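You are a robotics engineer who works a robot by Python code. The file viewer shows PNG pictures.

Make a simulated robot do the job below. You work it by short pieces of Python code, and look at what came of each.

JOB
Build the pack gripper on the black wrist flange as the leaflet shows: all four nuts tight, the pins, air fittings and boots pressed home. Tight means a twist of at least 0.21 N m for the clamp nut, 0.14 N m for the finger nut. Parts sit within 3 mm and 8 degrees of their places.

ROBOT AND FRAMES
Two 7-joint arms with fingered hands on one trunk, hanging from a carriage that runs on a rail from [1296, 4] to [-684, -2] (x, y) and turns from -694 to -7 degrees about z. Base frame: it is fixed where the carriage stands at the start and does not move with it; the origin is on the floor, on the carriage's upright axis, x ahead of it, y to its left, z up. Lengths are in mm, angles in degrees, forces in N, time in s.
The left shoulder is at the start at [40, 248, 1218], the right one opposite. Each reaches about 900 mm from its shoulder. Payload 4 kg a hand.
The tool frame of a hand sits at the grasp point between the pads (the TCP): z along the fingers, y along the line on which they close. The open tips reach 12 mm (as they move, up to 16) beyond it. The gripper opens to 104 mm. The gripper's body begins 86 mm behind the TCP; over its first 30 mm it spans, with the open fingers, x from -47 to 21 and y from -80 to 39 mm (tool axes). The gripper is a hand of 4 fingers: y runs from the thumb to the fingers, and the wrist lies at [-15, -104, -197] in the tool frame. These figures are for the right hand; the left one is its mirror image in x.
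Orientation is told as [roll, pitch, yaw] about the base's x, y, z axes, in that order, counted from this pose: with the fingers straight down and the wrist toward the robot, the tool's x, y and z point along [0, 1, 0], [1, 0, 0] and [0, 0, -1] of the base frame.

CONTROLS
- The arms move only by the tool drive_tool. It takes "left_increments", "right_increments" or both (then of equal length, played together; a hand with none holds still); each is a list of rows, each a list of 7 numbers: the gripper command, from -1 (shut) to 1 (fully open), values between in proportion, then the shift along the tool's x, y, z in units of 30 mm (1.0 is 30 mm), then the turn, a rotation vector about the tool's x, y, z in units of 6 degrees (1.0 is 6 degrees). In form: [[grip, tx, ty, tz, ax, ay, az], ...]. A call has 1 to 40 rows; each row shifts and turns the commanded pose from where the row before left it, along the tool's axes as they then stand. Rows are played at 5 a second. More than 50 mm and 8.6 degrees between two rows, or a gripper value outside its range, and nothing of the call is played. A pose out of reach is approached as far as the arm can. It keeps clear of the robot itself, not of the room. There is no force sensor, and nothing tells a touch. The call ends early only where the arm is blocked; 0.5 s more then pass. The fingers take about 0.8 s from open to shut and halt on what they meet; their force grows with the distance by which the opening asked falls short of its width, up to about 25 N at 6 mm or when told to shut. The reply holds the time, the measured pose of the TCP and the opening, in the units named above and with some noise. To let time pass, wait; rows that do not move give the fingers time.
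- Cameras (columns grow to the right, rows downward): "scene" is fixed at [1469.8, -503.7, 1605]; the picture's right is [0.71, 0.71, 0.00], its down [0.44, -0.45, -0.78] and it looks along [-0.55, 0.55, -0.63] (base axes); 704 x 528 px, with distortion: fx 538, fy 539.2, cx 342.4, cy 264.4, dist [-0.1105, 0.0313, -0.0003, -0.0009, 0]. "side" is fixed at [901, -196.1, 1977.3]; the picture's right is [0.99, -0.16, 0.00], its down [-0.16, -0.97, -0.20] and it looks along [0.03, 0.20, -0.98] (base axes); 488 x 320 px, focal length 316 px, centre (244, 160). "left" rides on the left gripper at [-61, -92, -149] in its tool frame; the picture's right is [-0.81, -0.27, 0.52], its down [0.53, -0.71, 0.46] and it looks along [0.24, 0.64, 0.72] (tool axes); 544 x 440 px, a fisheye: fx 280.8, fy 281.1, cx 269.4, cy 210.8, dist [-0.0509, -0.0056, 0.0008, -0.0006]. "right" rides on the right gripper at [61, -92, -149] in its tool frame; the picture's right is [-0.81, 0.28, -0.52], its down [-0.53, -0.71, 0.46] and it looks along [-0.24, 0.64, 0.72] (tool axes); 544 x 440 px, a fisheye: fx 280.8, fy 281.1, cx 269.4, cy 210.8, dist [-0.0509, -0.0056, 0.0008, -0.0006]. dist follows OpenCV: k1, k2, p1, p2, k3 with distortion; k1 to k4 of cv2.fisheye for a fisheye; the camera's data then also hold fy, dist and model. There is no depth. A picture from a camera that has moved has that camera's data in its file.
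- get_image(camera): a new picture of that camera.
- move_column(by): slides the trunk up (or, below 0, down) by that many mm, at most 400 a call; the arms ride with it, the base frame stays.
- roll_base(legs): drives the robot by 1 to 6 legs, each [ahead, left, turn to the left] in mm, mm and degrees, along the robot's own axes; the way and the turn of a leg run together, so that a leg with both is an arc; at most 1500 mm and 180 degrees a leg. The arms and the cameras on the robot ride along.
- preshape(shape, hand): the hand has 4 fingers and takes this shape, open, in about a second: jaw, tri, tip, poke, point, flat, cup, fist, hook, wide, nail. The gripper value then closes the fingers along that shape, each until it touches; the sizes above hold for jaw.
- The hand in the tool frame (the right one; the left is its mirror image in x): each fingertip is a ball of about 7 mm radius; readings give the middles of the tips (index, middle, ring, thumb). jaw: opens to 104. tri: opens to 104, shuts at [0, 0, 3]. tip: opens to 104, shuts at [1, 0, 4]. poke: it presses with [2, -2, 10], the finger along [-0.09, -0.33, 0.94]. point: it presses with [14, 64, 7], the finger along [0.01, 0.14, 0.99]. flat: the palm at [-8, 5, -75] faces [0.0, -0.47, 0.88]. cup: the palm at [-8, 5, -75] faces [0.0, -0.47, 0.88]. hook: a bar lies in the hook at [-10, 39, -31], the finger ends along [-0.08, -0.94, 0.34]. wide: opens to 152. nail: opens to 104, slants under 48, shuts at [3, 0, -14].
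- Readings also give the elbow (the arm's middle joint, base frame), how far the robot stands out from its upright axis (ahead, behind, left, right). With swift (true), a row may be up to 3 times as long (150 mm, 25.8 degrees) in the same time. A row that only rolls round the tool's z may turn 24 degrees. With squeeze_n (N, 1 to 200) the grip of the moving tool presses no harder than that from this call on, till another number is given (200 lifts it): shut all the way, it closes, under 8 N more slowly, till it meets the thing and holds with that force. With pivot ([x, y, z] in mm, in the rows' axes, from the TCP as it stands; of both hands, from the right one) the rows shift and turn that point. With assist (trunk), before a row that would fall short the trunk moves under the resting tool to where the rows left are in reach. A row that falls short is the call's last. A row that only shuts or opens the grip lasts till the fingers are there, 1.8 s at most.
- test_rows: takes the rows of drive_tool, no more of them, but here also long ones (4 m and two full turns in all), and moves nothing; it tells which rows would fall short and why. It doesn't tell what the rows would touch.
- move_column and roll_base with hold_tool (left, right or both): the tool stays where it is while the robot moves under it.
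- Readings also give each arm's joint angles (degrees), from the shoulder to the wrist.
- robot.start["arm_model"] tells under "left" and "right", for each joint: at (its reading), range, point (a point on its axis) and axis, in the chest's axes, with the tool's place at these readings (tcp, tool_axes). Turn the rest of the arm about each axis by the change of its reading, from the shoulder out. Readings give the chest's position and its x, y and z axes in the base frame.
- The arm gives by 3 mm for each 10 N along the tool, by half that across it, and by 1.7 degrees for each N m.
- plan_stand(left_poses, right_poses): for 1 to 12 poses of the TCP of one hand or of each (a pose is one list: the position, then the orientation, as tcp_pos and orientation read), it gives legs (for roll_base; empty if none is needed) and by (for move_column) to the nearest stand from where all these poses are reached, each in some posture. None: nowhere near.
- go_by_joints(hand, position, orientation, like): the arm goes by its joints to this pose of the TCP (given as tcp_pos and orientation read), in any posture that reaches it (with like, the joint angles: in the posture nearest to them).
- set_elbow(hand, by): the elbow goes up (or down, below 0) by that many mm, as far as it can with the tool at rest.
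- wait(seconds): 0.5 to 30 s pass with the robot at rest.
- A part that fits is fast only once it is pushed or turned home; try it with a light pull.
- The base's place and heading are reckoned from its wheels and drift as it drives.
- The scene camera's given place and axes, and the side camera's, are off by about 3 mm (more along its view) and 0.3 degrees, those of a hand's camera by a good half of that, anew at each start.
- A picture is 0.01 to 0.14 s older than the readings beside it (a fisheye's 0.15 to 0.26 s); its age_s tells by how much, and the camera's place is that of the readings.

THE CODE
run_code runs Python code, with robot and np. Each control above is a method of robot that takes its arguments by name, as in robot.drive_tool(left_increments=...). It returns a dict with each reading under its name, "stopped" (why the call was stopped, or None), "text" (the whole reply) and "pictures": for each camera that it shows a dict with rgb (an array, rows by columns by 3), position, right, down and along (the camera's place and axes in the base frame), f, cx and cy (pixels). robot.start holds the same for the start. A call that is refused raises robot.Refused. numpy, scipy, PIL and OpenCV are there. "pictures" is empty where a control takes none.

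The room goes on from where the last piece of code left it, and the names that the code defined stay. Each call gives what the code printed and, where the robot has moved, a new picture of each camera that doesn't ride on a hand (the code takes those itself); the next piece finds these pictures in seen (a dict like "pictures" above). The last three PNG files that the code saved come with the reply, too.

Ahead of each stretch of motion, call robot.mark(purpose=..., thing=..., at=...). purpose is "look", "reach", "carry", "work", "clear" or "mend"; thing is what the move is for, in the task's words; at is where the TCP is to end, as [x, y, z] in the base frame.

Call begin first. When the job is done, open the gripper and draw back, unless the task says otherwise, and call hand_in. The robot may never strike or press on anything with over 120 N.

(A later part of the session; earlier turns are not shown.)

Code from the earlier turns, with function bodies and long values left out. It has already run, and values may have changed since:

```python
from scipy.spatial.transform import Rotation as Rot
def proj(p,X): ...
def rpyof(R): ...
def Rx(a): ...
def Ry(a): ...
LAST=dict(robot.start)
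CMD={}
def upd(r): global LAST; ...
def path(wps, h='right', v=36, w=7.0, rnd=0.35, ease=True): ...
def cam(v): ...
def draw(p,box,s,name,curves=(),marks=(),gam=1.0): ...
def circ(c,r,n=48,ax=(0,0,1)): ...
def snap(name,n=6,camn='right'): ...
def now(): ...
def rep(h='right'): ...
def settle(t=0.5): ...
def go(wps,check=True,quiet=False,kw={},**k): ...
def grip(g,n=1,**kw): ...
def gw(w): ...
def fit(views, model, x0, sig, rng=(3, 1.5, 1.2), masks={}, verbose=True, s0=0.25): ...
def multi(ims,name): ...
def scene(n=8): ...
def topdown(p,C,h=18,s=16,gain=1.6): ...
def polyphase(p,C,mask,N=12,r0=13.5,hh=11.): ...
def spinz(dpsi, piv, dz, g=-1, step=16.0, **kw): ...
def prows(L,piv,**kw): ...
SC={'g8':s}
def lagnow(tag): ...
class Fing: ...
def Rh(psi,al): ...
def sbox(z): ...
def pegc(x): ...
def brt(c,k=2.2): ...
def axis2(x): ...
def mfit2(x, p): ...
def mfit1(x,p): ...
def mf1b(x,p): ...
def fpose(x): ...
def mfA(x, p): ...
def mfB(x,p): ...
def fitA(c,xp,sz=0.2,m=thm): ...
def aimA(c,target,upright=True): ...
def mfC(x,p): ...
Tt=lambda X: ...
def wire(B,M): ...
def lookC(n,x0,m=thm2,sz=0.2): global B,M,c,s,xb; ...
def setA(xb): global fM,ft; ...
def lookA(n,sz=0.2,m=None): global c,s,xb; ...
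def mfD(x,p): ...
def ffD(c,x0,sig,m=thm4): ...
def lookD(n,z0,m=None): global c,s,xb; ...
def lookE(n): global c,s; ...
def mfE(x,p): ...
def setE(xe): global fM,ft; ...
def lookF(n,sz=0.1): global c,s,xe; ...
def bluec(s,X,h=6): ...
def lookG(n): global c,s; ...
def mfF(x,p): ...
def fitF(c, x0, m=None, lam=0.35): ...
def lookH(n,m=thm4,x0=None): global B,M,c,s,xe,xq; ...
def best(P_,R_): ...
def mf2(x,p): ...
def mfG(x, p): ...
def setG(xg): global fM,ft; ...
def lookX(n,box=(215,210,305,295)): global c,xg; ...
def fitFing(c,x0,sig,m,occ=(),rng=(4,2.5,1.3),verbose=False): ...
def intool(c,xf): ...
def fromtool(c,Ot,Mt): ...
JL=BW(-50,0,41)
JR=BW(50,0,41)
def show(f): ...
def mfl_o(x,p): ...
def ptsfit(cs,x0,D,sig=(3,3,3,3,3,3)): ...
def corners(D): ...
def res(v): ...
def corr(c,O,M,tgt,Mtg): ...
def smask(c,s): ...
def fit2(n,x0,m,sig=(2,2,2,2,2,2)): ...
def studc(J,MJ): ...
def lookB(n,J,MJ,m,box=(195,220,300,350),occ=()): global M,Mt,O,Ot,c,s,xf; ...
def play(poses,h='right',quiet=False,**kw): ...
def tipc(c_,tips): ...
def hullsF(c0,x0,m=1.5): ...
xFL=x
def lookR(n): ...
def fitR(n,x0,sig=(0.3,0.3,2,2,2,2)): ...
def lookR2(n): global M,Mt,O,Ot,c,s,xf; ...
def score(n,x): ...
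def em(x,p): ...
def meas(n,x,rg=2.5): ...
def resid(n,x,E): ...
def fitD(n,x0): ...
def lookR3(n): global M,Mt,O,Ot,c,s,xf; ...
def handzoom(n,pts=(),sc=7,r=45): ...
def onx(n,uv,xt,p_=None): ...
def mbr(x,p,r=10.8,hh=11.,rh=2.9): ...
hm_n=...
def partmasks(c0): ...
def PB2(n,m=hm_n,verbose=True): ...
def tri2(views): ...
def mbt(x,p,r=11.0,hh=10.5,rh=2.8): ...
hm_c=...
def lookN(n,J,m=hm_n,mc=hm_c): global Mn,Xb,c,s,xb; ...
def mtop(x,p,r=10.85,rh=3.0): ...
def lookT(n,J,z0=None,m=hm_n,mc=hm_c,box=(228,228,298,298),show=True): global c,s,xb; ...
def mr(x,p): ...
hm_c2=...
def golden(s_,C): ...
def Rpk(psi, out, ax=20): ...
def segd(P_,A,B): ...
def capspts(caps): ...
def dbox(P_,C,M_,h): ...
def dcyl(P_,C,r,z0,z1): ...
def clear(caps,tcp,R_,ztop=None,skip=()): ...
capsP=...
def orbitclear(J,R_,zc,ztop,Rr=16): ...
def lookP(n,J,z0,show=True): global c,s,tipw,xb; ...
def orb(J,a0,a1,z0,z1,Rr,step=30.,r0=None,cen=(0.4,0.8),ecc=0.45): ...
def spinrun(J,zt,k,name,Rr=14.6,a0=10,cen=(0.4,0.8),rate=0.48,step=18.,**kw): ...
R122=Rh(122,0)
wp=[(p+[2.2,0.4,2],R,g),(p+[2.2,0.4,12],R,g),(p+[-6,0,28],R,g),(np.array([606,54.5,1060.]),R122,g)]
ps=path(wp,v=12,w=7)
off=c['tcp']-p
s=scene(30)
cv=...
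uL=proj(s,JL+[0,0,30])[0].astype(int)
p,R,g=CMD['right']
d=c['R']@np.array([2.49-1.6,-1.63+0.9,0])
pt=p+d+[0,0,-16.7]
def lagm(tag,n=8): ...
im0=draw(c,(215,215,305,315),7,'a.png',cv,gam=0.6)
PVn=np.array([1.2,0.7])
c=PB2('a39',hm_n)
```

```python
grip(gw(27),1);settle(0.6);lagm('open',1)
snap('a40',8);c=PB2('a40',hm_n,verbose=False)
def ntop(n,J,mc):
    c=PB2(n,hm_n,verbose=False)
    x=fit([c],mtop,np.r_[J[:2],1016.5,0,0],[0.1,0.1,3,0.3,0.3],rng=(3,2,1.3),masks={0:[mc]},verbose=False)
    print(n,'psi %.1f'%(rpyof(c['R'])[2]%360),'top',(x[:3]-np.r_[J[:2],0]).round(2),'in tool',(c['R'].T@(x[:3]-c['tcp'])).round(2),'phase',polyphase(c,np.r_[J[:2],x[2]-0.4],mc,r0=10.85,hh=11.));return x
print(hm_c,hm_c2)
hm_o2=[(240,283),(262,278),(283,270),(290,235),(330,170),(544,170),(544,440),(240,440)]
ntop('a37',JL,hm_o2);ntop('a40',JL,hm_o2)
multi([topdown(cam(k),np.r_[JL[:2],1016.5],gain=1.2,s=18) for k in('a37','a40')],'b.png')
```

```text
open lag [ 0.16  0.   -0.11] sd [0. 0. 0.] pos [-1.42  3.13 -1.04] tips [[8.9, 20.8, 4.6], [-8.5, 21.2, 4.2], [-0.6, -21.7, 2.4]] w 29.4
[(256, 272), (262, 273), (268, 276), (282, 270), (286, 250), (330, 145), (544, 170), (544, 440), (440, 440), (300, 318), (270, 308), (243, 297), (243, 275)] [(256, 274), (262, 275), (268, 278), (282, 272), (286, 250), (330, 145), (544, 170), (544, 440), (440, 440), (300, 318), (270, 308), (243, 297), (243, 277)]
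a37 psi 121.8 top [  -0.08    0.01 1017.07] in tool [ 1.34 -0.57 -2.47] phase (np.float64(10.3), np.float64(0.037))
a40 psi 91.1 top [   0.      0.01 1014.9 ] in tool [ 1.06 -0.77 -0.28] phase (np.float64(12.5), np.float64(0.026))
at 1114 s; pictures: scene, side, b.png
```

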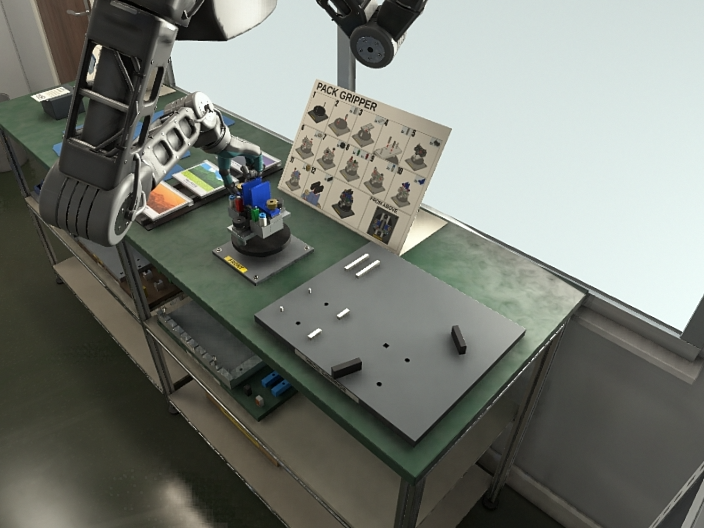

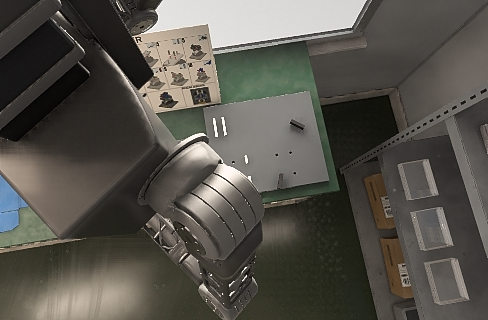

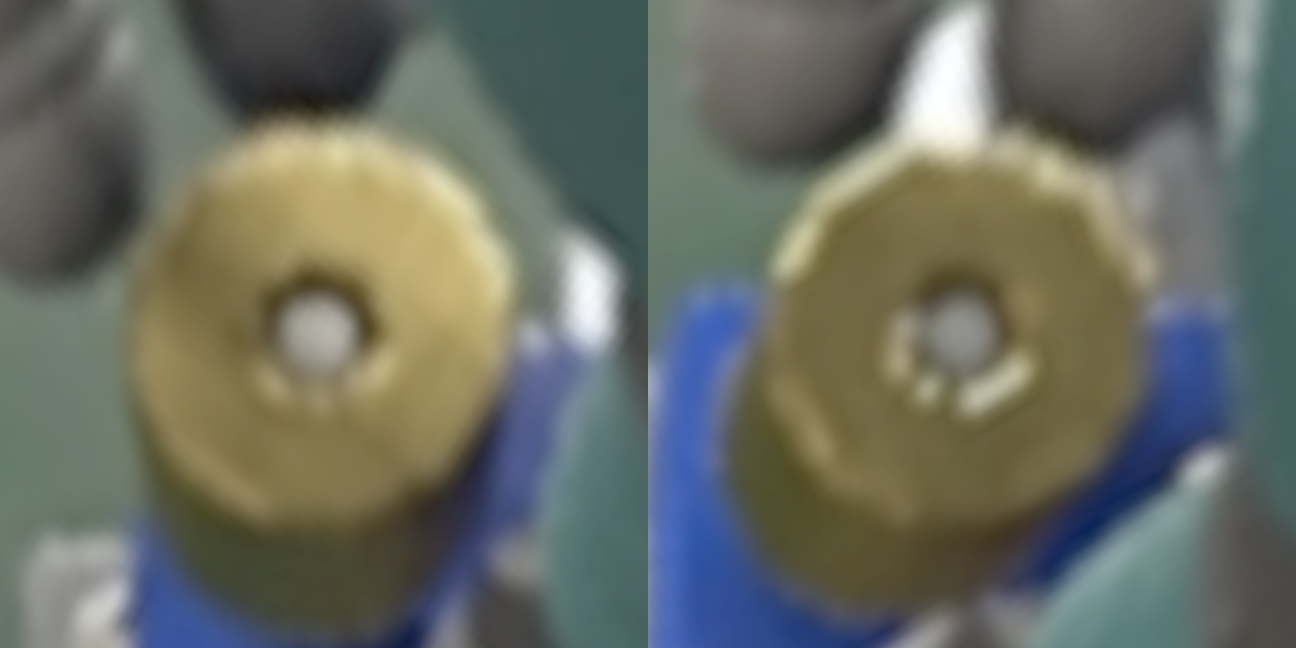

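```python
def capsT(w):
    y=w/2+7.3;k=(w-20)
    ty=-y;fd=30+0.5*k*0.85;fp=43+0.5*k*0.5;ti=-29-0.5*k*0.95
    return [('idx',(8.5,y-1,3.8),(8,fd,-8),7,7.5),('idx2',(8,fd,-8),(9.5,fp,-33),7.5,9),('mid',(-8.7,y-1,3.8),(-8,fd,-8),7,7.5),('mid2',(-8,fd,-8),(-9.5,fp,-33),7.5,9),
            ('th',(0,ty,2.5),(0,ti,-17),7,8.5),('th2',(0,ti,-17),(0,-45-0.25*k,-48),8.5,11),('ring',(-28,20,-36),(-24,-3,-40),9,7.5)]
for J,nm,rng_ in ((JL,'L',range(60,136,5)),(JR,'R',range(45,130,5))):
  for tl in (0,5):
    for z in (1014.,1016.):
        row=[]
        for psi in rng_:
            R_=Ry(tl*(-1 if nm=='L' else 1))@Rh(psi,0);t=np.r_[J[:2],z-3]-R_@np.array([1.2,-0.7,3])
            m=[]
            for w in (15,27):
                r_=clear(capsT(w),t,R_);m+=[(v[0],k,v[1]) for k,v in r_.items() if not k.startswith('stud')]
            b=min(m);row.append('%d:%.1f(%s/%s)'%(psi,b[0],b[1][:3],b[2]))
        print(nm,tl,z,' '.join(row))
```

```text
L 0 1014.0 60:-1.5(bla/mid2) 65:-1.3(bla/ring) 70:-1.3(bla/ring) 75:-1.3(bla/ring) 80:-1.1(bla/ring) 85:-0.7(bla/ring) 90:0.0(bla/ring) 95:1.1(bla/ring) 100:2.4(fit/th) 105:2.9(fit/th) 110:3.7(fit/th) 115:4.0(foo/idx) 120:3.8(sen/th) 125:3.5(sen/th) 130:1.1(bla/th2) 135:-1.8(bla/th2)
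L 0 1016.0 60:-1.5(bla/mid2) 65:0.7(bla/ring) 70:0.7(bla/ring) 75:0.7(bla/ring) 80:0.8(bla/ring) 85:1.2(bla/ring) 90:1.8(bla/ring) 95:2.7(bla/ring) 100:4.1(bla/ring) 105:4.8(fit/th) 110:5.4(fit/th) 115:5.7(sen/th) 120:5.2(cap/th) 125:4.5(bla/th2) 130:1.4(bla/th2) 135:-1.5(bla/th2)
L 5 1014.0 60:0.7(bla/mid2) 65:1.9(bla/ring) 70:1.9(fit/th) 75:1.8(fit/th) 80:1.8(fit/th) 85:2.0(fit/th) 90:2.1(fit/th) 95:2.4(fit/th) 100:2.8(fit/th) 105:3.0(foo/idx) 110:2.9(foo/idx) 115:2.9(foo/idx) 120:3.0(foo/idx) 125:3.1(foo/idx) 130:3.3(foo/idx) 135:1.2(bla/th2)
L 5 1016.0 60:1.0(bla/mid2) 65:3.9(bla/ring) 70:3.9(bla/ring) 75:3.8(fit/th) 80:3.8(fit/th) 85:4.0(fit/th) 90:4.1(fit/th) 95:4.4(fit/th) 100:4.7(fit/th) 105:5.0(foo/idx) 110:4.9(foo/idx) 115:4.9(foo/idx) 120:4.9(foo/idx) 125:5.0(foo/idx) 130:4.5(bla/th2) 135:1.9(bla/th2)
R 0 1014.0 45:0.2(bla/th2) 50:3.3(bla/th2) 55:3.8(sen/th) 60:4.4(sen/th) 65:3.6(fit/th) 70:2.9(fit/th) 75:2.4(fit/th) 80:2.1(fit/th) 85:2.0(fit/th) 90:2.0(fit/th) 95:2.0(fit/th) 100:2.2(fit/th) 105:2.5(fit/th) 110:3.0(fit/th) 115:3.7(fit/th) 120:2.3(bla/idx2) 125:-1.2(bla/idx2)
R 0 1016.0 45:0.5(bla/th2) 50:3.5(bla/th2) 55:5.2(cap/th) 60:5.8(sen/th) 65:5.3(fit/th) 70:4.7(fit/th) 75:4.3(fit/th) 80:4.1(fit/th) 85:4.0(fit/th) 90:4.0(fit/th) 95:4.0(fit/th) 100:4.1(fit/th) 105:4.4(fit/th) 110:4.8(fit/th) 115:5.5(fit/th) 120:2.3(bla/idx2) 125:-1.1(bla/idx2)
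R 5 1014.0 45:3.2(bla/th2) 50:4.3(foo/idx) 55:4.2(foo/mid) 60:4.0(foo/mid) 65:3.7(foo/mid) 70:3.3(fit/th) 75:2.7(fit/th) 80:2.3(fit/th) 85:2.1(fit/th) 90:1.9(fit/th) 95:1.8(fit/th) 100:1.8(fit/th) 105:1.9(fit/th) 110:2.4(fit/th) 115:3.1(fit/th) 120:4.0(fit/th) 125:1.3(bla/idx2)
R 5 1016.0 45:3.8(bla/th2) 50:5.6(cap/th) 55:5.9(cap/th) 60:5.7(foo/mid) 65:5.5(foo/mid) 70:5.2(fit/th) 75:4.7(fit/th) 80:4.3(fit/th) 85:4.1(fit/th) 90:3.9(fit/th) 95:3.8(fit/th) 100:3.7(fit/th) 105:3.8(fit/th) 110:4.2(fit/th) 115:4.7(fit/th) 120:4.8(bla/idx2) 125:1.3(bla/idx2)
at 1114 s; pictures: none, as the robot has not moved
```

```python
robot.mark(purpose='work',thing='brass finger nut (left)',at=[612,56,1015])
p,R,g=CMD['right'];pv3=np.array([1.2,0.7,3.5]);Nc=p+R@pv3+[0,0,1.2]
def npose(psi,tl,g):
    R_=Ry(tl)@Rh(psi,0);return (Nc-R_@pv3,R_,g)
play([npose(94,-1.5,g),npose(101,-3,g),npose(109,-4,g),npose(117,-4,g),npose(124,-4,g),npose(128,-4,g)],quiet=True,squeeze_n=12);settle(0.6);lagm('open',1)
snap('a41',8);ntop('a41',JL,hm_o2);c=PB2('a41',hm_n,verbose=False)
print(c['tcp'],'axis at pads',c['R'].T@(np.r_[JL[:2],c['tcp'][2]-3.5]-c['tcp']),sorted((v[0],k,v[1]) for k,v in clear(capsT(27),c['tcp'],c['R']).items())[:4])
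draw(c,(170,190,330,370),4.2,'a.png',cv,gam=0.6);
```

```text
open lag [ 0.12  0.1  -0.02] sd [0. 0. 0.] pos [-2.28  0.71 -0.7 ] tips [[8.9, 20.8, 4.6], [-8.5, 21.2, 4.2], [-0.6, -21.7, 2.4]] w 29.4
a41 psi 127.9 top [  -0.13   -0.   1016.91] in tool [ 0.61 -0.93 -1.57] phase (np.float64(11.5), np.float64(0.071))
[ 610.68   56.07 1015.12] axis at pads [ 0.74 -0.88  3.51] [(5.2, 'bladeL', 'th2'), (5.2, 'sensL', 'th'), (5.3, 'capL', 'th'), (6.1, 'footL', 'idx')]
at 1116 s; pictures: scene, side, a.png
```

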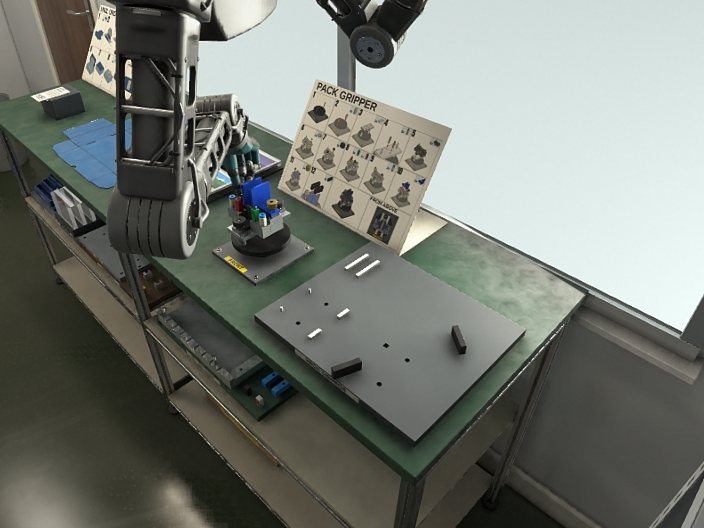

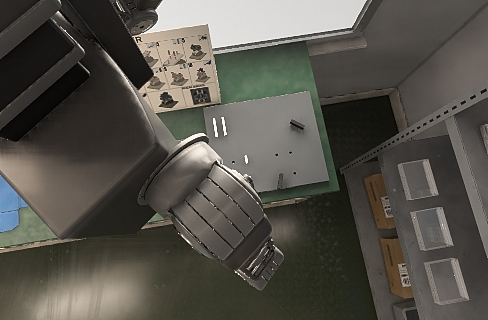

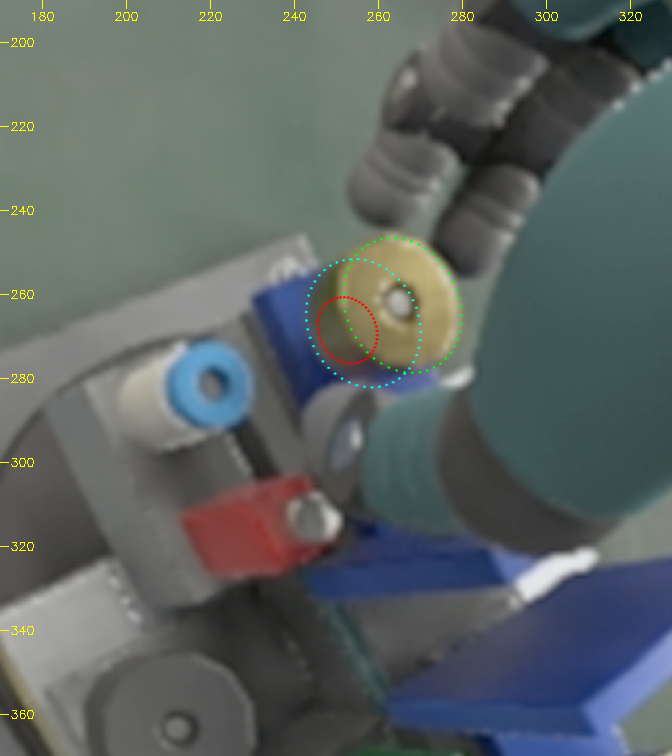

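```python
PVn=np.array([0.9,0.6])
grip(-1,1,squeeze_n=15);lagm('gripped',1)
spinz(-62,PVn,0,g=-1,step=13.);lagm('turned',1);settle(0.5);lagm('rest',1)
snap('a42',8);c=PB2('a42',hm_n);s=scene(30);SC['a42']=s
print(c['tcp'],'axis at pads',c['R'].T@(np.r_[JL[:2],c['tcp'][2]-3.5]-c['tcp']),sorted((v[0],k,v[1]) for k,v in clear(capsT(15),c['tcp'],c['R']).items())[:4])
u=proj(s,JL+[15,0,45])[0].astype(int)
multi([draw(c,(130,130,380,400),2.8,'a.png',[q[0] for q in Fing(xFL)(xFL,c)],gam=0.7),draw(s,(u[0]-27,u[1]-30,u[0]+27,u[1]+24),14,'a.png',[q[0] for q in Fing(xFL)(xFL,s)],gam=0.6)],'a.png');
grip(gw(26),1);settle(0.5);lagm('open',1)
```

```text
gripped lag [ 0.1   0.11 -0.02] sd [0. 0. 0.] pos [-2.24  0.75 -0.61] tips [[8.3, 13.8, 4.4], [-9.4, 12.7, 2.6], [0.3, -15.2, 2.2]] w 16.7
turned lag [0.08 0.04 0.48] sd [0. 0. 0.] pos [ 0.97  3.71 -0.93] tips [[8.5, 11.2, 4.0], [-9.3, 12.2, 3.5], [-0.3, -14.9, 1.8]] w 13.9
rest lag [ 0.09 -0.02  0.38] sd [0. 0. 0.] pos [ 0.58  3.86 -0.95] tips [[8.5, 11.2, 4.0], [-8.8, 11.2, 3.8], [-0.3, -15.9, 2.3]] w 13.1
a42 dv [ 0.75 -0.18 -1.87 -0.03  0.02 -0.01] sd [0.18 0.13 0.26] edges 225 0.18 pts {} tcp [ 612.1    56.15 1014.7 ] rpy [-3.66 -1.52 65.65]
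[ 612.1    56.15 1014.7 ] axis at pads [ 0.82 -1.72  3.41] [(1.8, 'bladeL', 'ring'), (3.7, 'studL', 'th'), (5.5, 'footL', 'th'), (5.9, 'fitL', 'th')]
open lag [ 0.03 -0.02  0.4 ] sd [0. 0. 0.] pos [ 0.7   3.83 -0.96] tips [[7.3, 20.7, 4.1], [-9.0, 20.5, 3.4], [0.0, -21.0, 3.6]] w 27.5
at 1121 s; pictures: scene, side, a.png
```

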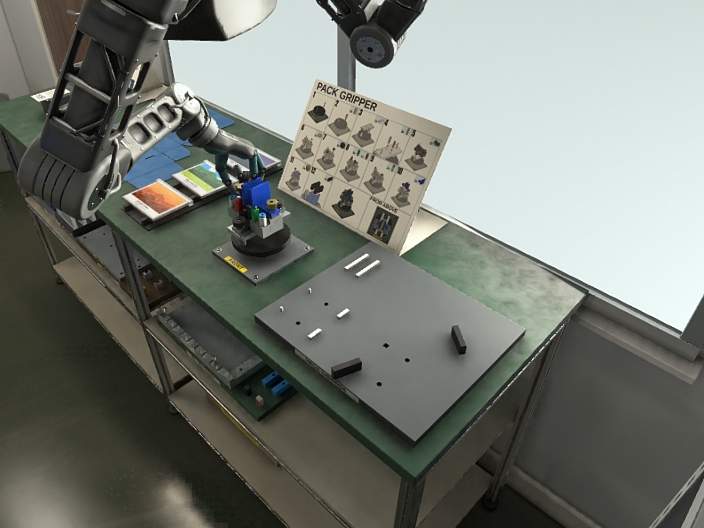

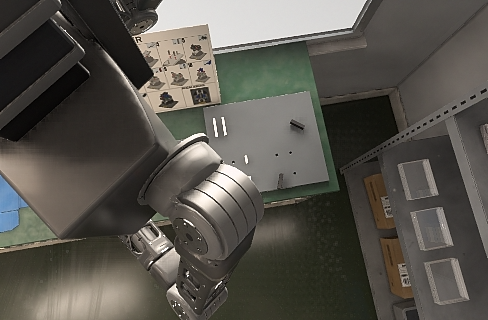

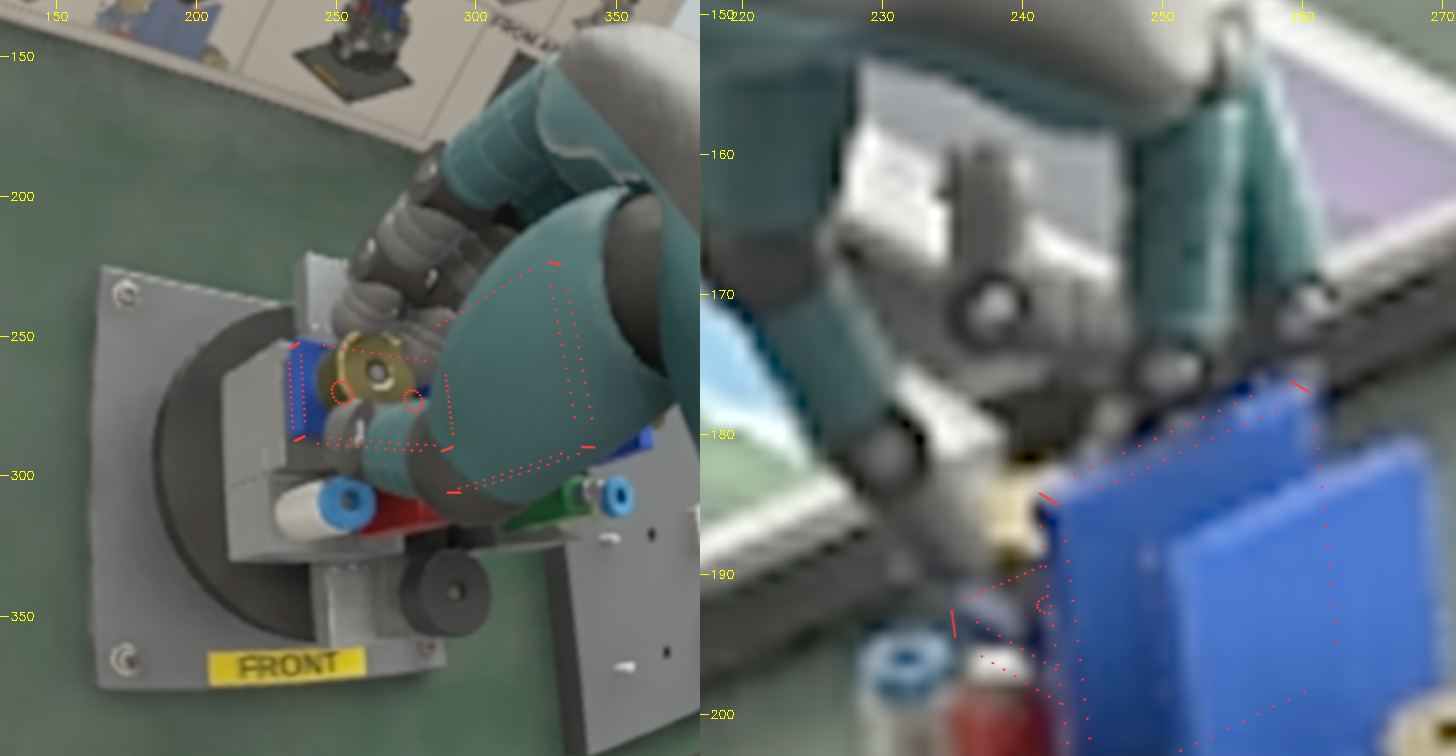

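```python
def nstroke(d,sq,pv,wo=26,opened=False,tag=''):
    L=([] if opened else [(gw(wo),0,0)])+[(gw(wo),0,d*k) for k in (1/6,1/3,1/3,1/6)]+[(-1,0,0)]+[(-1,0,-d*k) for k in (0.1,0.2,0.2,0.2,0.2,0.1)]
    prows(L,pv,squeeze_n=sq)
    p_,R_=now();e=np.degrees(Rot.from_matrix(CMD['right'][1].T@R_).as_rotvec())
    print(tag,'lag',e.round(2),'pos',(CMD['right'][1].T@(p_-CMD['right'][0])).round(2),'tips',np.array(LAST['right_fingertips'])[[0,1,3]].tolist(),'w',LAST['right_grip_width'],'t',LAST['clock'])
    return e[2]
robot.mark(purpose='work',thing='brass finger nut (left)',at=[612,56,1015])
for i in range(4):
    e=nstroke(62,15,PVn,opened=(i==0),tag=str(i))
    if e<0.25: break
settle(0.5);lagm('rest',1)
snap('a43',8);c=PB2('a43',hm_n);ntop('a42',JL,hm_c);ntop('a43',JL,hm_c)
multi([draw(cam('a42'),(225,225,305,305),8,'a.png',cv,gam=0.6),draw(c,(225,225,305,305),8,'a.png',cv,gam=0.6)],'a.png')
```

```text
0 lag [-0.13  0.1   0.1 ] pos [-1.43  3.01  0.06] tips [[9.5, 13.6, 3.6], [-10.0, 10.7, 3.0], [-1.5, -14.2, 2.0]] w 11.6 t 1125.1
rest lag [-0.14 -0.01  0.1 ] sd [0. 0. 0.] pos [-2.05  3.22 -0.05] tips [[9.9, 14.1, 3.4], [-9.2, 9.6, 3.6], [-0.2, -13.3, 3.6]] w 11.1
a43 dv [-0.12  0.26 -0.94 -0.01  0.03 -0.03] sd [0.18 0.14 0.27] edges 218 0.18 pts {} tcp [ 613.42   54.93 1014.89] rpy [-3.64 -1.75 65.94]
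a42 psi 65.7 top [   0.01   -0.01 1014.59] in tool [ 0.59 -1.64  0.  ] phase (np.float64(16.1), np.float64(0.018))
a43 psi 65.9 top [   0.02   -0.03 1014.28] in tool [ 2.3  -1.08  0.39] phase (np.float64(9.6), np.float64(0.054))
at 1126 s; pictures: scene, side, a.png
```

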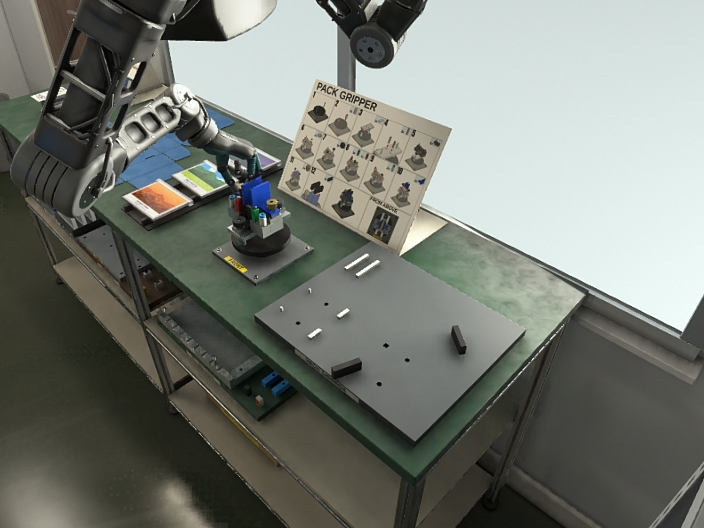

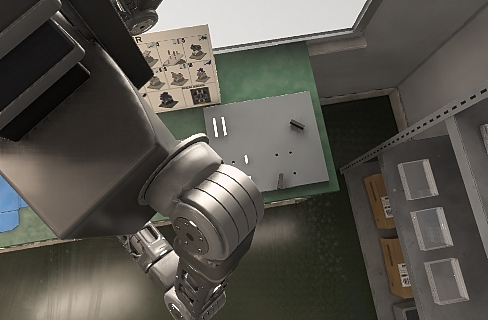

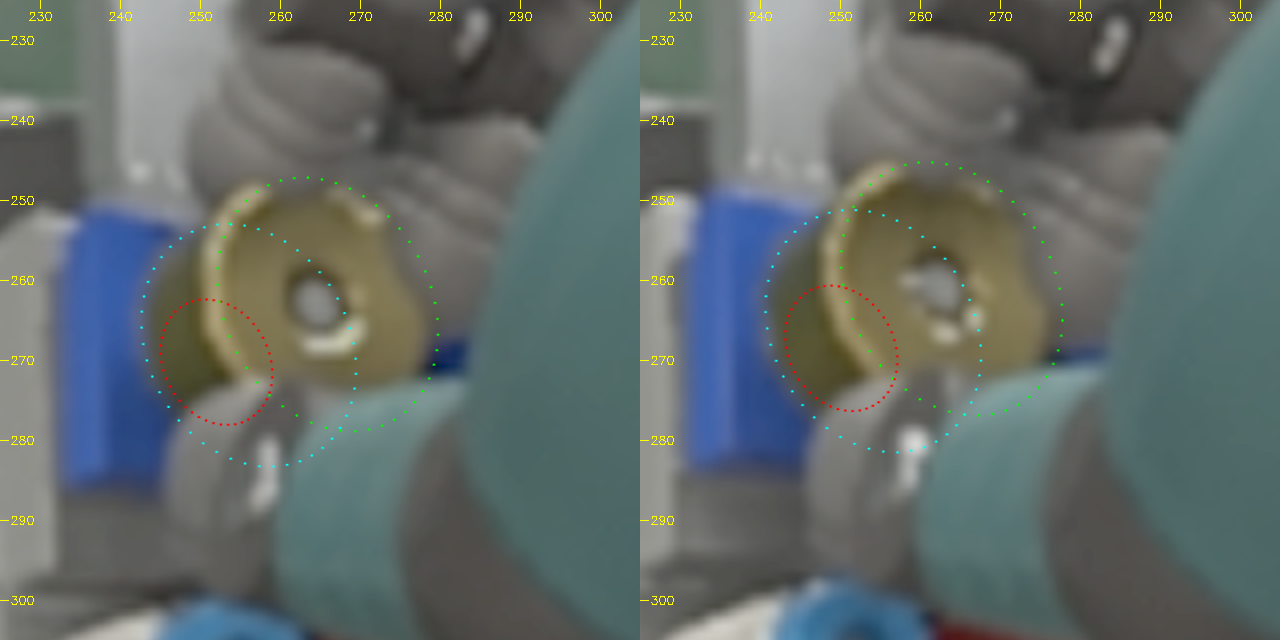

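```python
grip(gw(26),1);settle(0.5);lagm('open',1)
snap('a44',10);c=PB2('a44',hm_n);ntop('a44',JL,hm_o2)
multi([draw(c,(225,225,305,305),8,'a.png',cv,gam=0.6),topdown(c,np.r_[JL[:2],1016.],gain=1.2,s=18)],'a.png')
```

```text
open lag [-0.16  0.06  0.07] sd [0. 0. 0.] pos [-1.1   4.06 -0.63] tips [[8.5, 20.1, 4.6], [-9.5, 19.8, 4.3], [0.2, -21.2, 3.6]] w 26.2
a44 dv [-0.44  0.22 -0.99  0.05  0.07 -0.01] sd [0.18 0.13 0.26] edges 223 0.17 pts {} tcp [ 612.53   56.04 1015.38] rpy [-3.51 -1.81 65.98]
a44 psi 66.0 top [  -0.     -0.   1015.06] in tool [ 1.09 -1.72  0.21] phase (np.float64(20.8), np.float64(0.013))
at 1127 s; pictures: scene, side, a.png
```

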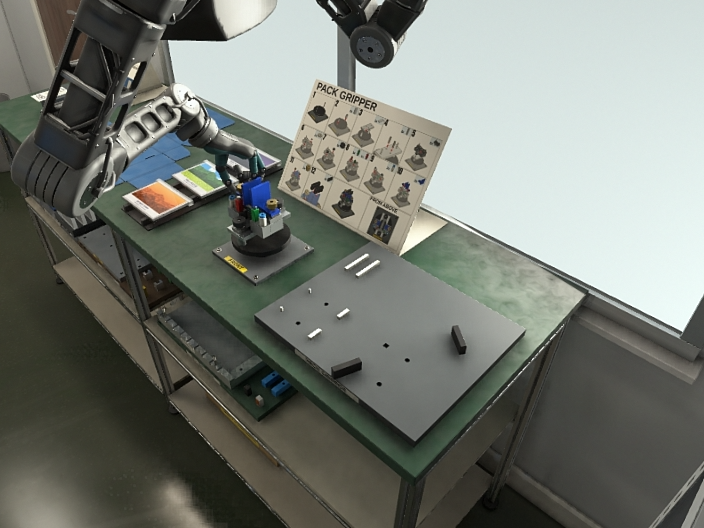

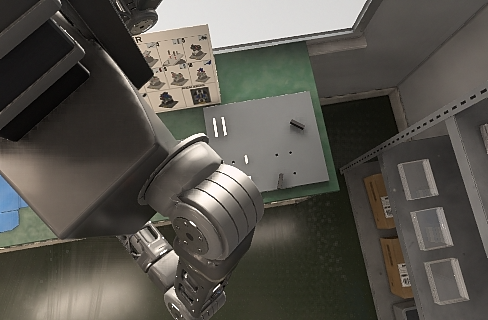

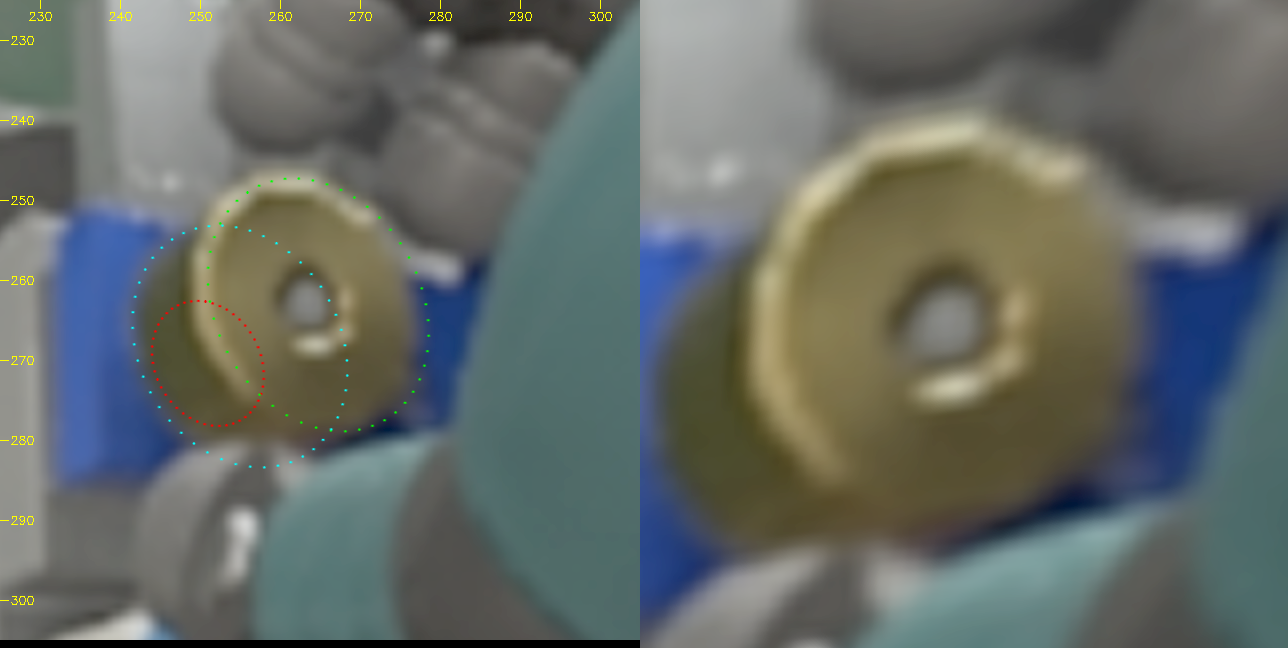

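```python
def lagz():
    p_,R_=now();return np.degrees(Rot.from_matrix(CMD['right'][1].T@R_).as_rotvec())
def cyc(d,sq,pv,n,J,wo=26):
    e=nstroke(d,sq,pv,wo=wo,opened=True,tag=n)
    grip(gw(wo),1);e2=lagz();settle(0.5);e3=lagz();print('    open',e2.round(2),e3.round(2),'spring %.2f'%(e3[2]-e));snap(n,8);ntop(n,J,hm_o2);return e3[2]-e
for i in range(3):
    sp=cyc(62,15,PVn,'a%d'%(45+i),JL)
    if sp>0.15: break
multi([topdown(PB2(k,hm_n,verbose=False),np.r_[JL[:2],1015.5],gain=1.2,s=10,h=16) for k in ['a44']+['a%d'%(45+j) for j in range(i+1)]],'a.png')
```

```text
a45 lag [ 0.06 -0.08 -0.05] pos [-2.5   1.76  0.1 ] tips [[9.0, 13.2, 3.9], [-9.3, 10.5, 3.0], [-2.6, -12.5, 2.1]] w 12.6 t 1130.5
    open [-0.07  0.04 -0.09] [-0.07  0.03 -0.09] spring -0.04
a45 psi 66.1 top [  -0.02    0.01 1014.95] in tool [ 0.98 -1.49 -0.59] phase (np.float64(3.7), np.float64(0.071))
a46 lag [ 0.14 -0.06  0.09] pos [-1.01  3.29  0.61] tips [[9.9, 14.5, 3.8], [-9.9, 11.0, 4.0], [-0.7, -14.0, 1.7]] w 13.2 t 1135.9
    open [ 0.14 -0.04  0.03] [ 0.15 -0.06  0.03] spring -0.05
a46 psi 66.0 top [  -0.04    0.03 1014.49] in tool [ 0.85 -0.95  0.1 ] phase (np.float64(5.0), np.float64(0.048))
a47 lag [-0.16  0.19  0.07] pos [ 0.99  2.53 -0.35] tips [[8.8, 13.5, 3.5], [-9.4, 12.3, 4.3], [-2.3, -14.4, 1.0]] w 13.6 t 1141.0
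    open [-0.13  0.08 -0.04] [-0.12  0.08 -0.05] spring -0.11
a47 psi 66.1 top [  -0.02    0.   1014.73] in tool [ 0.67 -1.73  0.8 ] phase (np.float64(17.3), np.float64(0.084))
at 1143 s; pictures: scene, side, a.png
```

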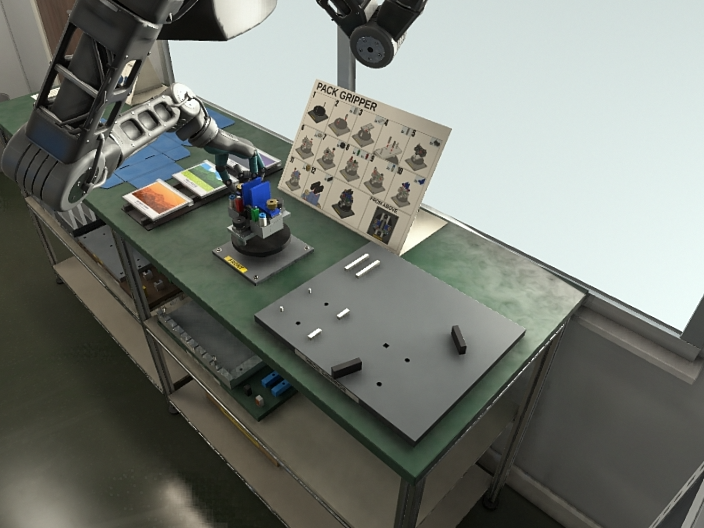

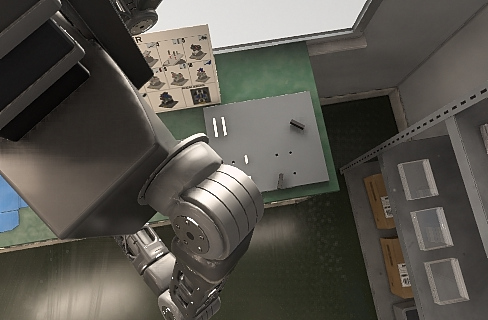

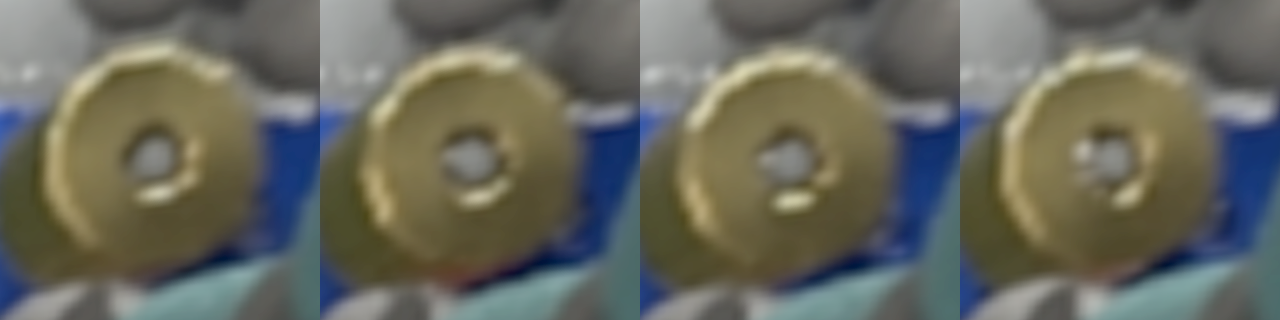

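```python
K=['a47']
for i in range(3):
    K.append('a%d'%(48+i));sp=cyc(62,15,PVn,K[-1],JL)
    if sp>0.12: break
multi([topdown(PB2(k,hm_n,verbose=False),np.r_[JL[:2],1015.5],gain=1.2,s=10,h=16) for k in K],'a.png')
```

```text
a48 lag [-0.18 -0.33  0.05] pos [-2.5   2.68 -1.  ] tips [[9.3, 13.5, 3.9], [-9.0, 10.6, 3.3], [-2.7, -13.2, 2.1]] w 11.3 t 1146.6
    open [-0.14 -0.21 -0.03] [-0.15 -0.21 -0.03] spring -0.08
a48 psi 66.0 top [  -0.04    0.03 1014.61] in tool [ 0.99 -0.86 -0.01] phase (np.float64(20.2), np.float64(0.067))
a49 lag [-0.11 -0.57  0.12] pos [-4.59  2.92  1.16] tips [[8.8, 14.5, 3.6], [-8.8, 6.4, 0.6], [-5.4, -10.5, 2.2]] w 9.0 t 1151.6
    open [-0.06  0.01  0.2 ] [-0.06 -0.    0.18] spring 0.06
a49 psi 65.9 top [  -0.     -0.01 1014.4 ] in tool [ 0.51 -1.92  0.59] phase (np.float64(12.5), np.float64(0.041))
a50 lag [-0.08 -0.35  0.12] pos [-4.48  4.47  0.51] tips [[10.0, 12.8, 4.2], [-9.3, 6.4, -0.3], [-4.2, -12.4, 0.7]] w 11.4 t 1156.6
    open [ 0.03 -0.19 -0.04] [ 0.04 -0.19 -0.06] spring -0.19
a50 psi 66.0 top [   0.01   -0.02 1014.14] in tool [ 0.64 -1.79  0.67] phase (np.float64(6.3), np.float64(0.065))
at 1158 s; pictures: scene, side, a.png
```

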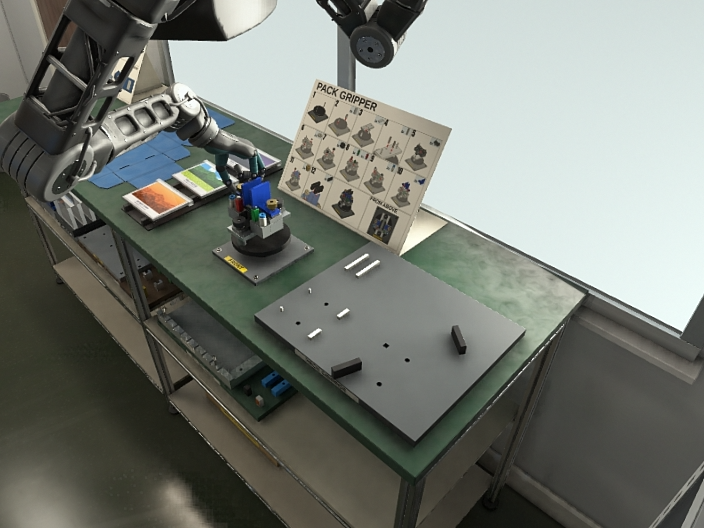

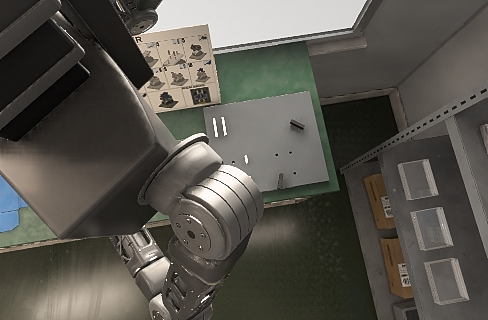

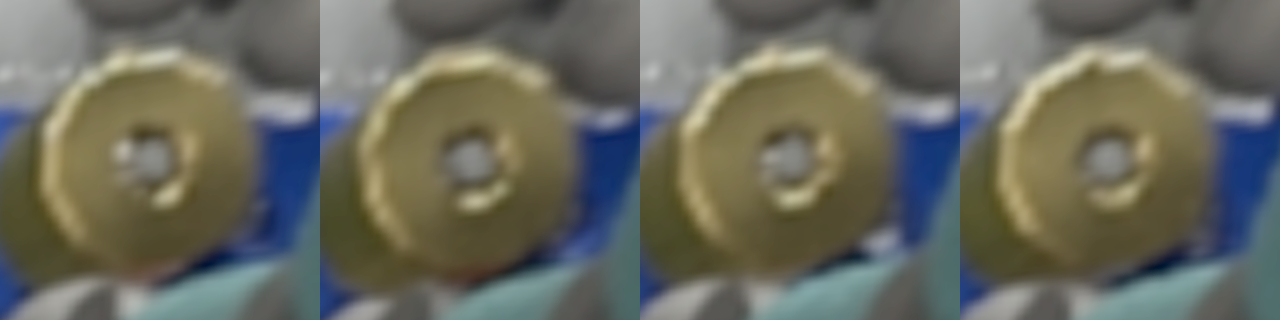

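```python
for k in ['a37','a40','a41','a44','a45','a46','a47','a48','a49','a50']:
    cc=PB2(k,hm_n,verbose=False);z=fit([cc],mtop,np.r_[JL[:2],1015.5,0,0],[0.1,0.1,3,0.3,0.3],rng=(3,2,1.3),masks={0:[hm_o2]},verbose=False)[2]
    print(k,'%.1f'%z,[(N,)+tuple(float(v) for v in polyphase(cc,np.r_[JL[:2],z-0.4],hm_o2,N=N,r0=10.85,hh=11.)) for N in (8,10,12,14,16)])
for tl,tx in ((-4,0),(-6,0),(-8,0),(-6,-2)):
    for z in (1012.,1013.):
        row=[]
        for psi in range(68,131,10):
            R_=Rx(tx)@Ry(tl)@Rh(psi,0);t=np.r_[JL[:2],z-3]-R_@np.array([0.8,-1.2,3])
            m=[]
            for w in (15,26):
                r_=clear(capsT(w),t,R_);m+=[(v[0],k,v[1]) for k,v in r_.items() if not k.startswith('stud')]
            b=min(m);row.append('%d:%.1f(%s/%s)'%(psi,b[0],b[1][:3],b[2]))
        print(tl,tx,z,' '.join(row))
```

```text
a37 1017.1 [(8, 10.7, 0.042), (10, 10.2, 0.027), (12, 10.3, 0.037), (14, 22.8, 0.046), (16, 16.6, 0.051)]
a40 1014.9 [(8, 7.4, 0.065), (10, 7.7, 0.003), (12, 12.3, 0.027), (14, 20.7, 0.08), (16, 15.0, 0.019)]
a41 1016.7 [(8, 5.3, 0.065), (10, 21.8, 0.085), (12, 10.9, 0.077), (14, 22.8, 0.056), (16, 21.5, 0.06)]
a44 1015.1 [(8, 21.9, 0.126), (10, 19.3, 0.03), (12, 20.8, 0.013), (14, 25.0, 0.023), (16, 4.4, 0.034)]
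a45 1014.9 [(8, 24.0, 0.087), (10, 1.2, 0.07), (12, 3.7, 0.071), (14, 6.0, 0.06), (16, 5.1, 0.021)]
a46 1014.4 [(8, 22.4, 0.045), (10, 3.9, 0.05), (12, 4.8, 0.044), (14, 9.7, 0.038), (16, 13.7, 0.014)]
a47 1014.6 [(8, 25.1, 0.091), (10, 14.6, 0.089), (12, 17.3, 0.085), (14, 24.1, 0.024), (16, 6.7, 0.014)]
a48 1014.6 [(8, 28.3, 0.09), (10, 24.1, 0.075), (12, 20.2, 0.067), (14, 22.3, 0.029), (16, 6.3, 0.071)]
a49 1014.4 [(8, 24.5, 0.074), (10, 16.7, 0.063), (12, 12.5, 0.042), (14, 6.4, 0.079), (16, 10.2, 0.046)]
a50 1014.1 [(8, 15.9, 0.07), (10, 14.2, 0.035), (12, 6.3, 0.066), (14, 7.0, 0.054), (16, 10.9, 0.066)]
-4 0 1012.0 68:-0.7(bla/ring) 78:-0.1(bla/ring) 88:0.2(fit/th) 98:0.8(fit/th) 108:1.1(foo/idx) 118:1.3(foo/idx) 128:1.8(foo/idx)
-4 0 1013.0 68:0.3(bla/ring) 78:0.8(bla/ring) 88:1.2(fit/th) 98:1.7(fit/th) 108:2.1(foo/idx) 118:2.3(foo/idx) 128:2.7(foo/idx)
-6 0 1012.0 68:0.6(fit/th) 78:0.0(fit/th) 88:0.2(fit/th) 98:0.9(fit/th) 108:0.7(foo/idx) 118:0.9(foo/idx) 128:1.3(foo/idx)
-6 0 1013.0 68:1.5(fit/th) 78:1.0(fit/th) 88:1.2(fit/th) 98:1.8(fit/th) 108:1.7(foo/idx) 118:1.8(foo/idx) 128:2.2(foo/idx)
-8 0 1012.0 68:0.4(fit/th) 78:-0.1(fit/th) 88:0.2(fit/th) 98:0.8(foo/idx) 108:0.3(foo/idx) 118:0.4(foo/idx) 128:0.8(foo/idx)
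-8 0 1013.0 68:1.3(fit/th) 78:0.9(fit/th) 88:1.2(fit/th) 98:1.8(foo/idx) 108:1.3(foo/idx) 118:1.3(foo/idx) 128:1.7(foo/idx)
-6 -2 1012.0 68:0.5(bla/ring) 78:0.7(fit/th) 88:0.9(fit/th) 98:0.7(foo/idx) 108:0.3(foo/idx) 118:0.5(foo/idx) 128:1.1(foo/idx)
-6 -2 1013.0 68:1.4(bla/ring) 78:1.6(fit/th) 88:1.8(fit/th) 98:1.6(foo/idx) 108:1.3(foo/idx) 118:1.5(foo/idx) 128:2.0(foo/idx)
at 1158 s; pictures: none, as the robot has not moved
```

```python
robot.mark(purpose='work',thing='brass finger nut (left)',at=[612,56,1013])
g0=gw(26)
prows([(g0,0,10),(g0,0,21),(g0,-0.9,21),(g0,-0.9,8)],PVn,squeeze_n=22);settle(0.5);lagm('open',1)
snap('a51',10);ntop('a51',JL,hm_o2);ntop('a41',JL,hm_o2);c=PB2('a51',hm_n)
print('axis at pads',c['R'].T@(np.r_[JL[:2],c['tcp'][2]-3.5]-c['tcp']),sorted((v[0],k,v[1]) for k,v in clear(capsT(26),c['tcp'],c['R']).items())[:4])
grip(-1,2);settle(0.5);lagm('gripped',1);snap('a52',8)
multi([draw(PB2(k,hm_n,verbose=False),(220,215,300,315),6,'a.png',cv,gam=0.6) for k in ('a41','a51','a52')],'a.png')
```

```text
open lag [ 0.3  -0.01 -0.1 ] sd [0. 0. 0.] pos [-2.46  1.66 -1.83] tips [[9.4, 19.9, 4.6], [-8.9, 20.4, 4.2], [-0.3, -21.2, 3.0]] w 26.3
a51 psi 126.0 top [  -0.14    0.01 1016.37] in tool [ 0.01 -1.01 -2.66] phase (np.float64(10.1), np.float64(0.095))
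a41 psi 127.9 top [  -0.13   -0.   1016.74] in tool [ 0.6  -1.02 -1.62] phase (np.float64(10.9), np.float64(0.077))
a51 dv [-1.36 -0.54 -2.15  0.01  0.13 -0.03] sd [0.15 0.13 0.27] edges 264 0.19 pts {} tcp [ 610.39   55.77 1013.53] rpy [ -3.14   2.57 125.99]
axis at pads [ 0.31 -0.82  3.53] [(4.4, 'sensL', 'th'), (4.6, 'footL', 'idx'), (4.9, 'capL', 'th'), (6.7, 'bladeL', 'th2')]
gripped lag [ 0.25 -0.01 -0.04] sd [0. 0. 0.] pos [-2.68  1.9  -1.61] tips [[10.6, 12.1, 3.9], [-8.3, 11.5, 4.2], [-0.4, -14.6, 1.9]] w 12.8
at 1162 s; pictures: scene, side, a.png
```

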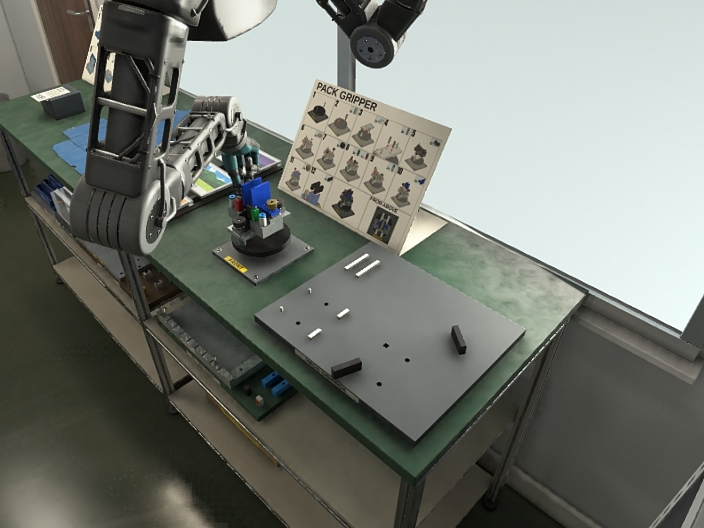

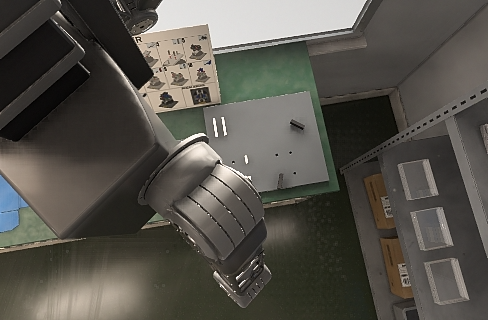

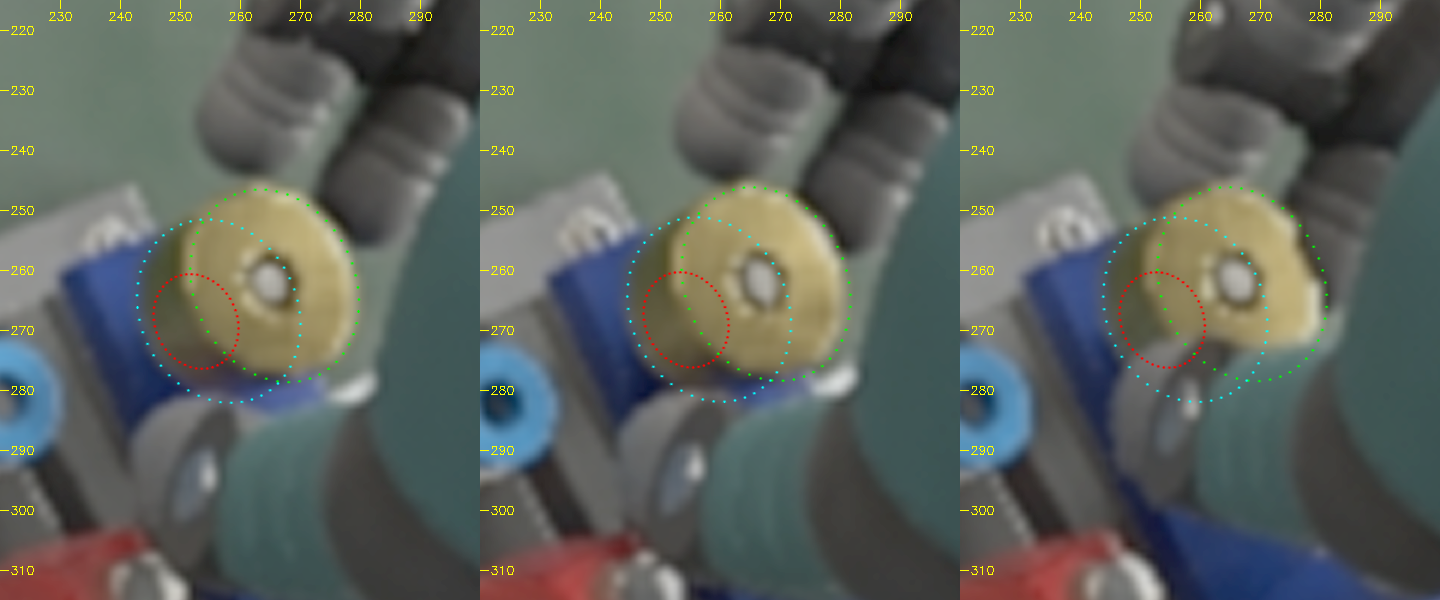

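```python
spinz(-17,PVn,0,g=-1,step=7.);lagm('turned',1)
snap('a53',6)
spinz(-17,PVn,0,g=-1,step=7.);lagm('turned',1);settle(0.5);lagm('rest',1)
snap('a54',6)
grip(gw(25),1);lagm('open',1);settle(0.5);lagm('open',1);snap('a55',8)
multi([draw(PB2(k,hm_n,verbose=False),(235,225,295,305),6,'a.png',[],gam=0.6) for k in ('a52','a53','a54','a55')],'a.png')
multi([topdown(PB2(k,hm_n,verbose=False),np.r_[JL[:2],1015.5],gain=1.2,s=11,h=16) for k in ('a52','a53','a54','a55')],'b.png')
```

```text
turned lag [-0.31  0.07 -0.1 ] sd [0. 0. 0.] pos [-1.14  2.6  -1.48] tips [[8.5, 12.8, 3.9], [-8.0, 11.9, 3.7], [-3.2, -14.3, 1.5]] w 11.2
turned lag [ 0.18  0.03 -0.31] sd [0. 0. 0.] pos [-3.72  2.97 -1.11] tips [[7.8, 12.4, 4.5], [-8.2, 9.7, 3.8], [-4.3, -12.9, 2.0]] w 10.8
rest lag [ 0.13  0.01 -0.09] sd [0. 0. 0.] pos [-3.55  2.6  -0.26] tips [[8.3, 14.4, 3.8], [-7.7, 9.7, 2.9], [-3.5, -13.1, 1.9]] w 10.6
open lag [0.19 0.07 0.14] sd [0. 0. 0.] pos [ 0.15  3.54 -0.78] tips [[8.9, 20.1, 4.6], [-8.7, 19.5, 3.8], [-1.4, -21.2, 3.2]] w 24.9
open lag [0.16 0.05 0.14] sd [0. 0. 0.] pos [-0.1   3.81 -0.83] tips [[8.9, 20.1, 4.6], [-8.7, 19.5, 3.8], [0.3, -19.6, 3.9]] w 24.9
at 1167 s; pictures: scene, side, a.png, b.png
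```

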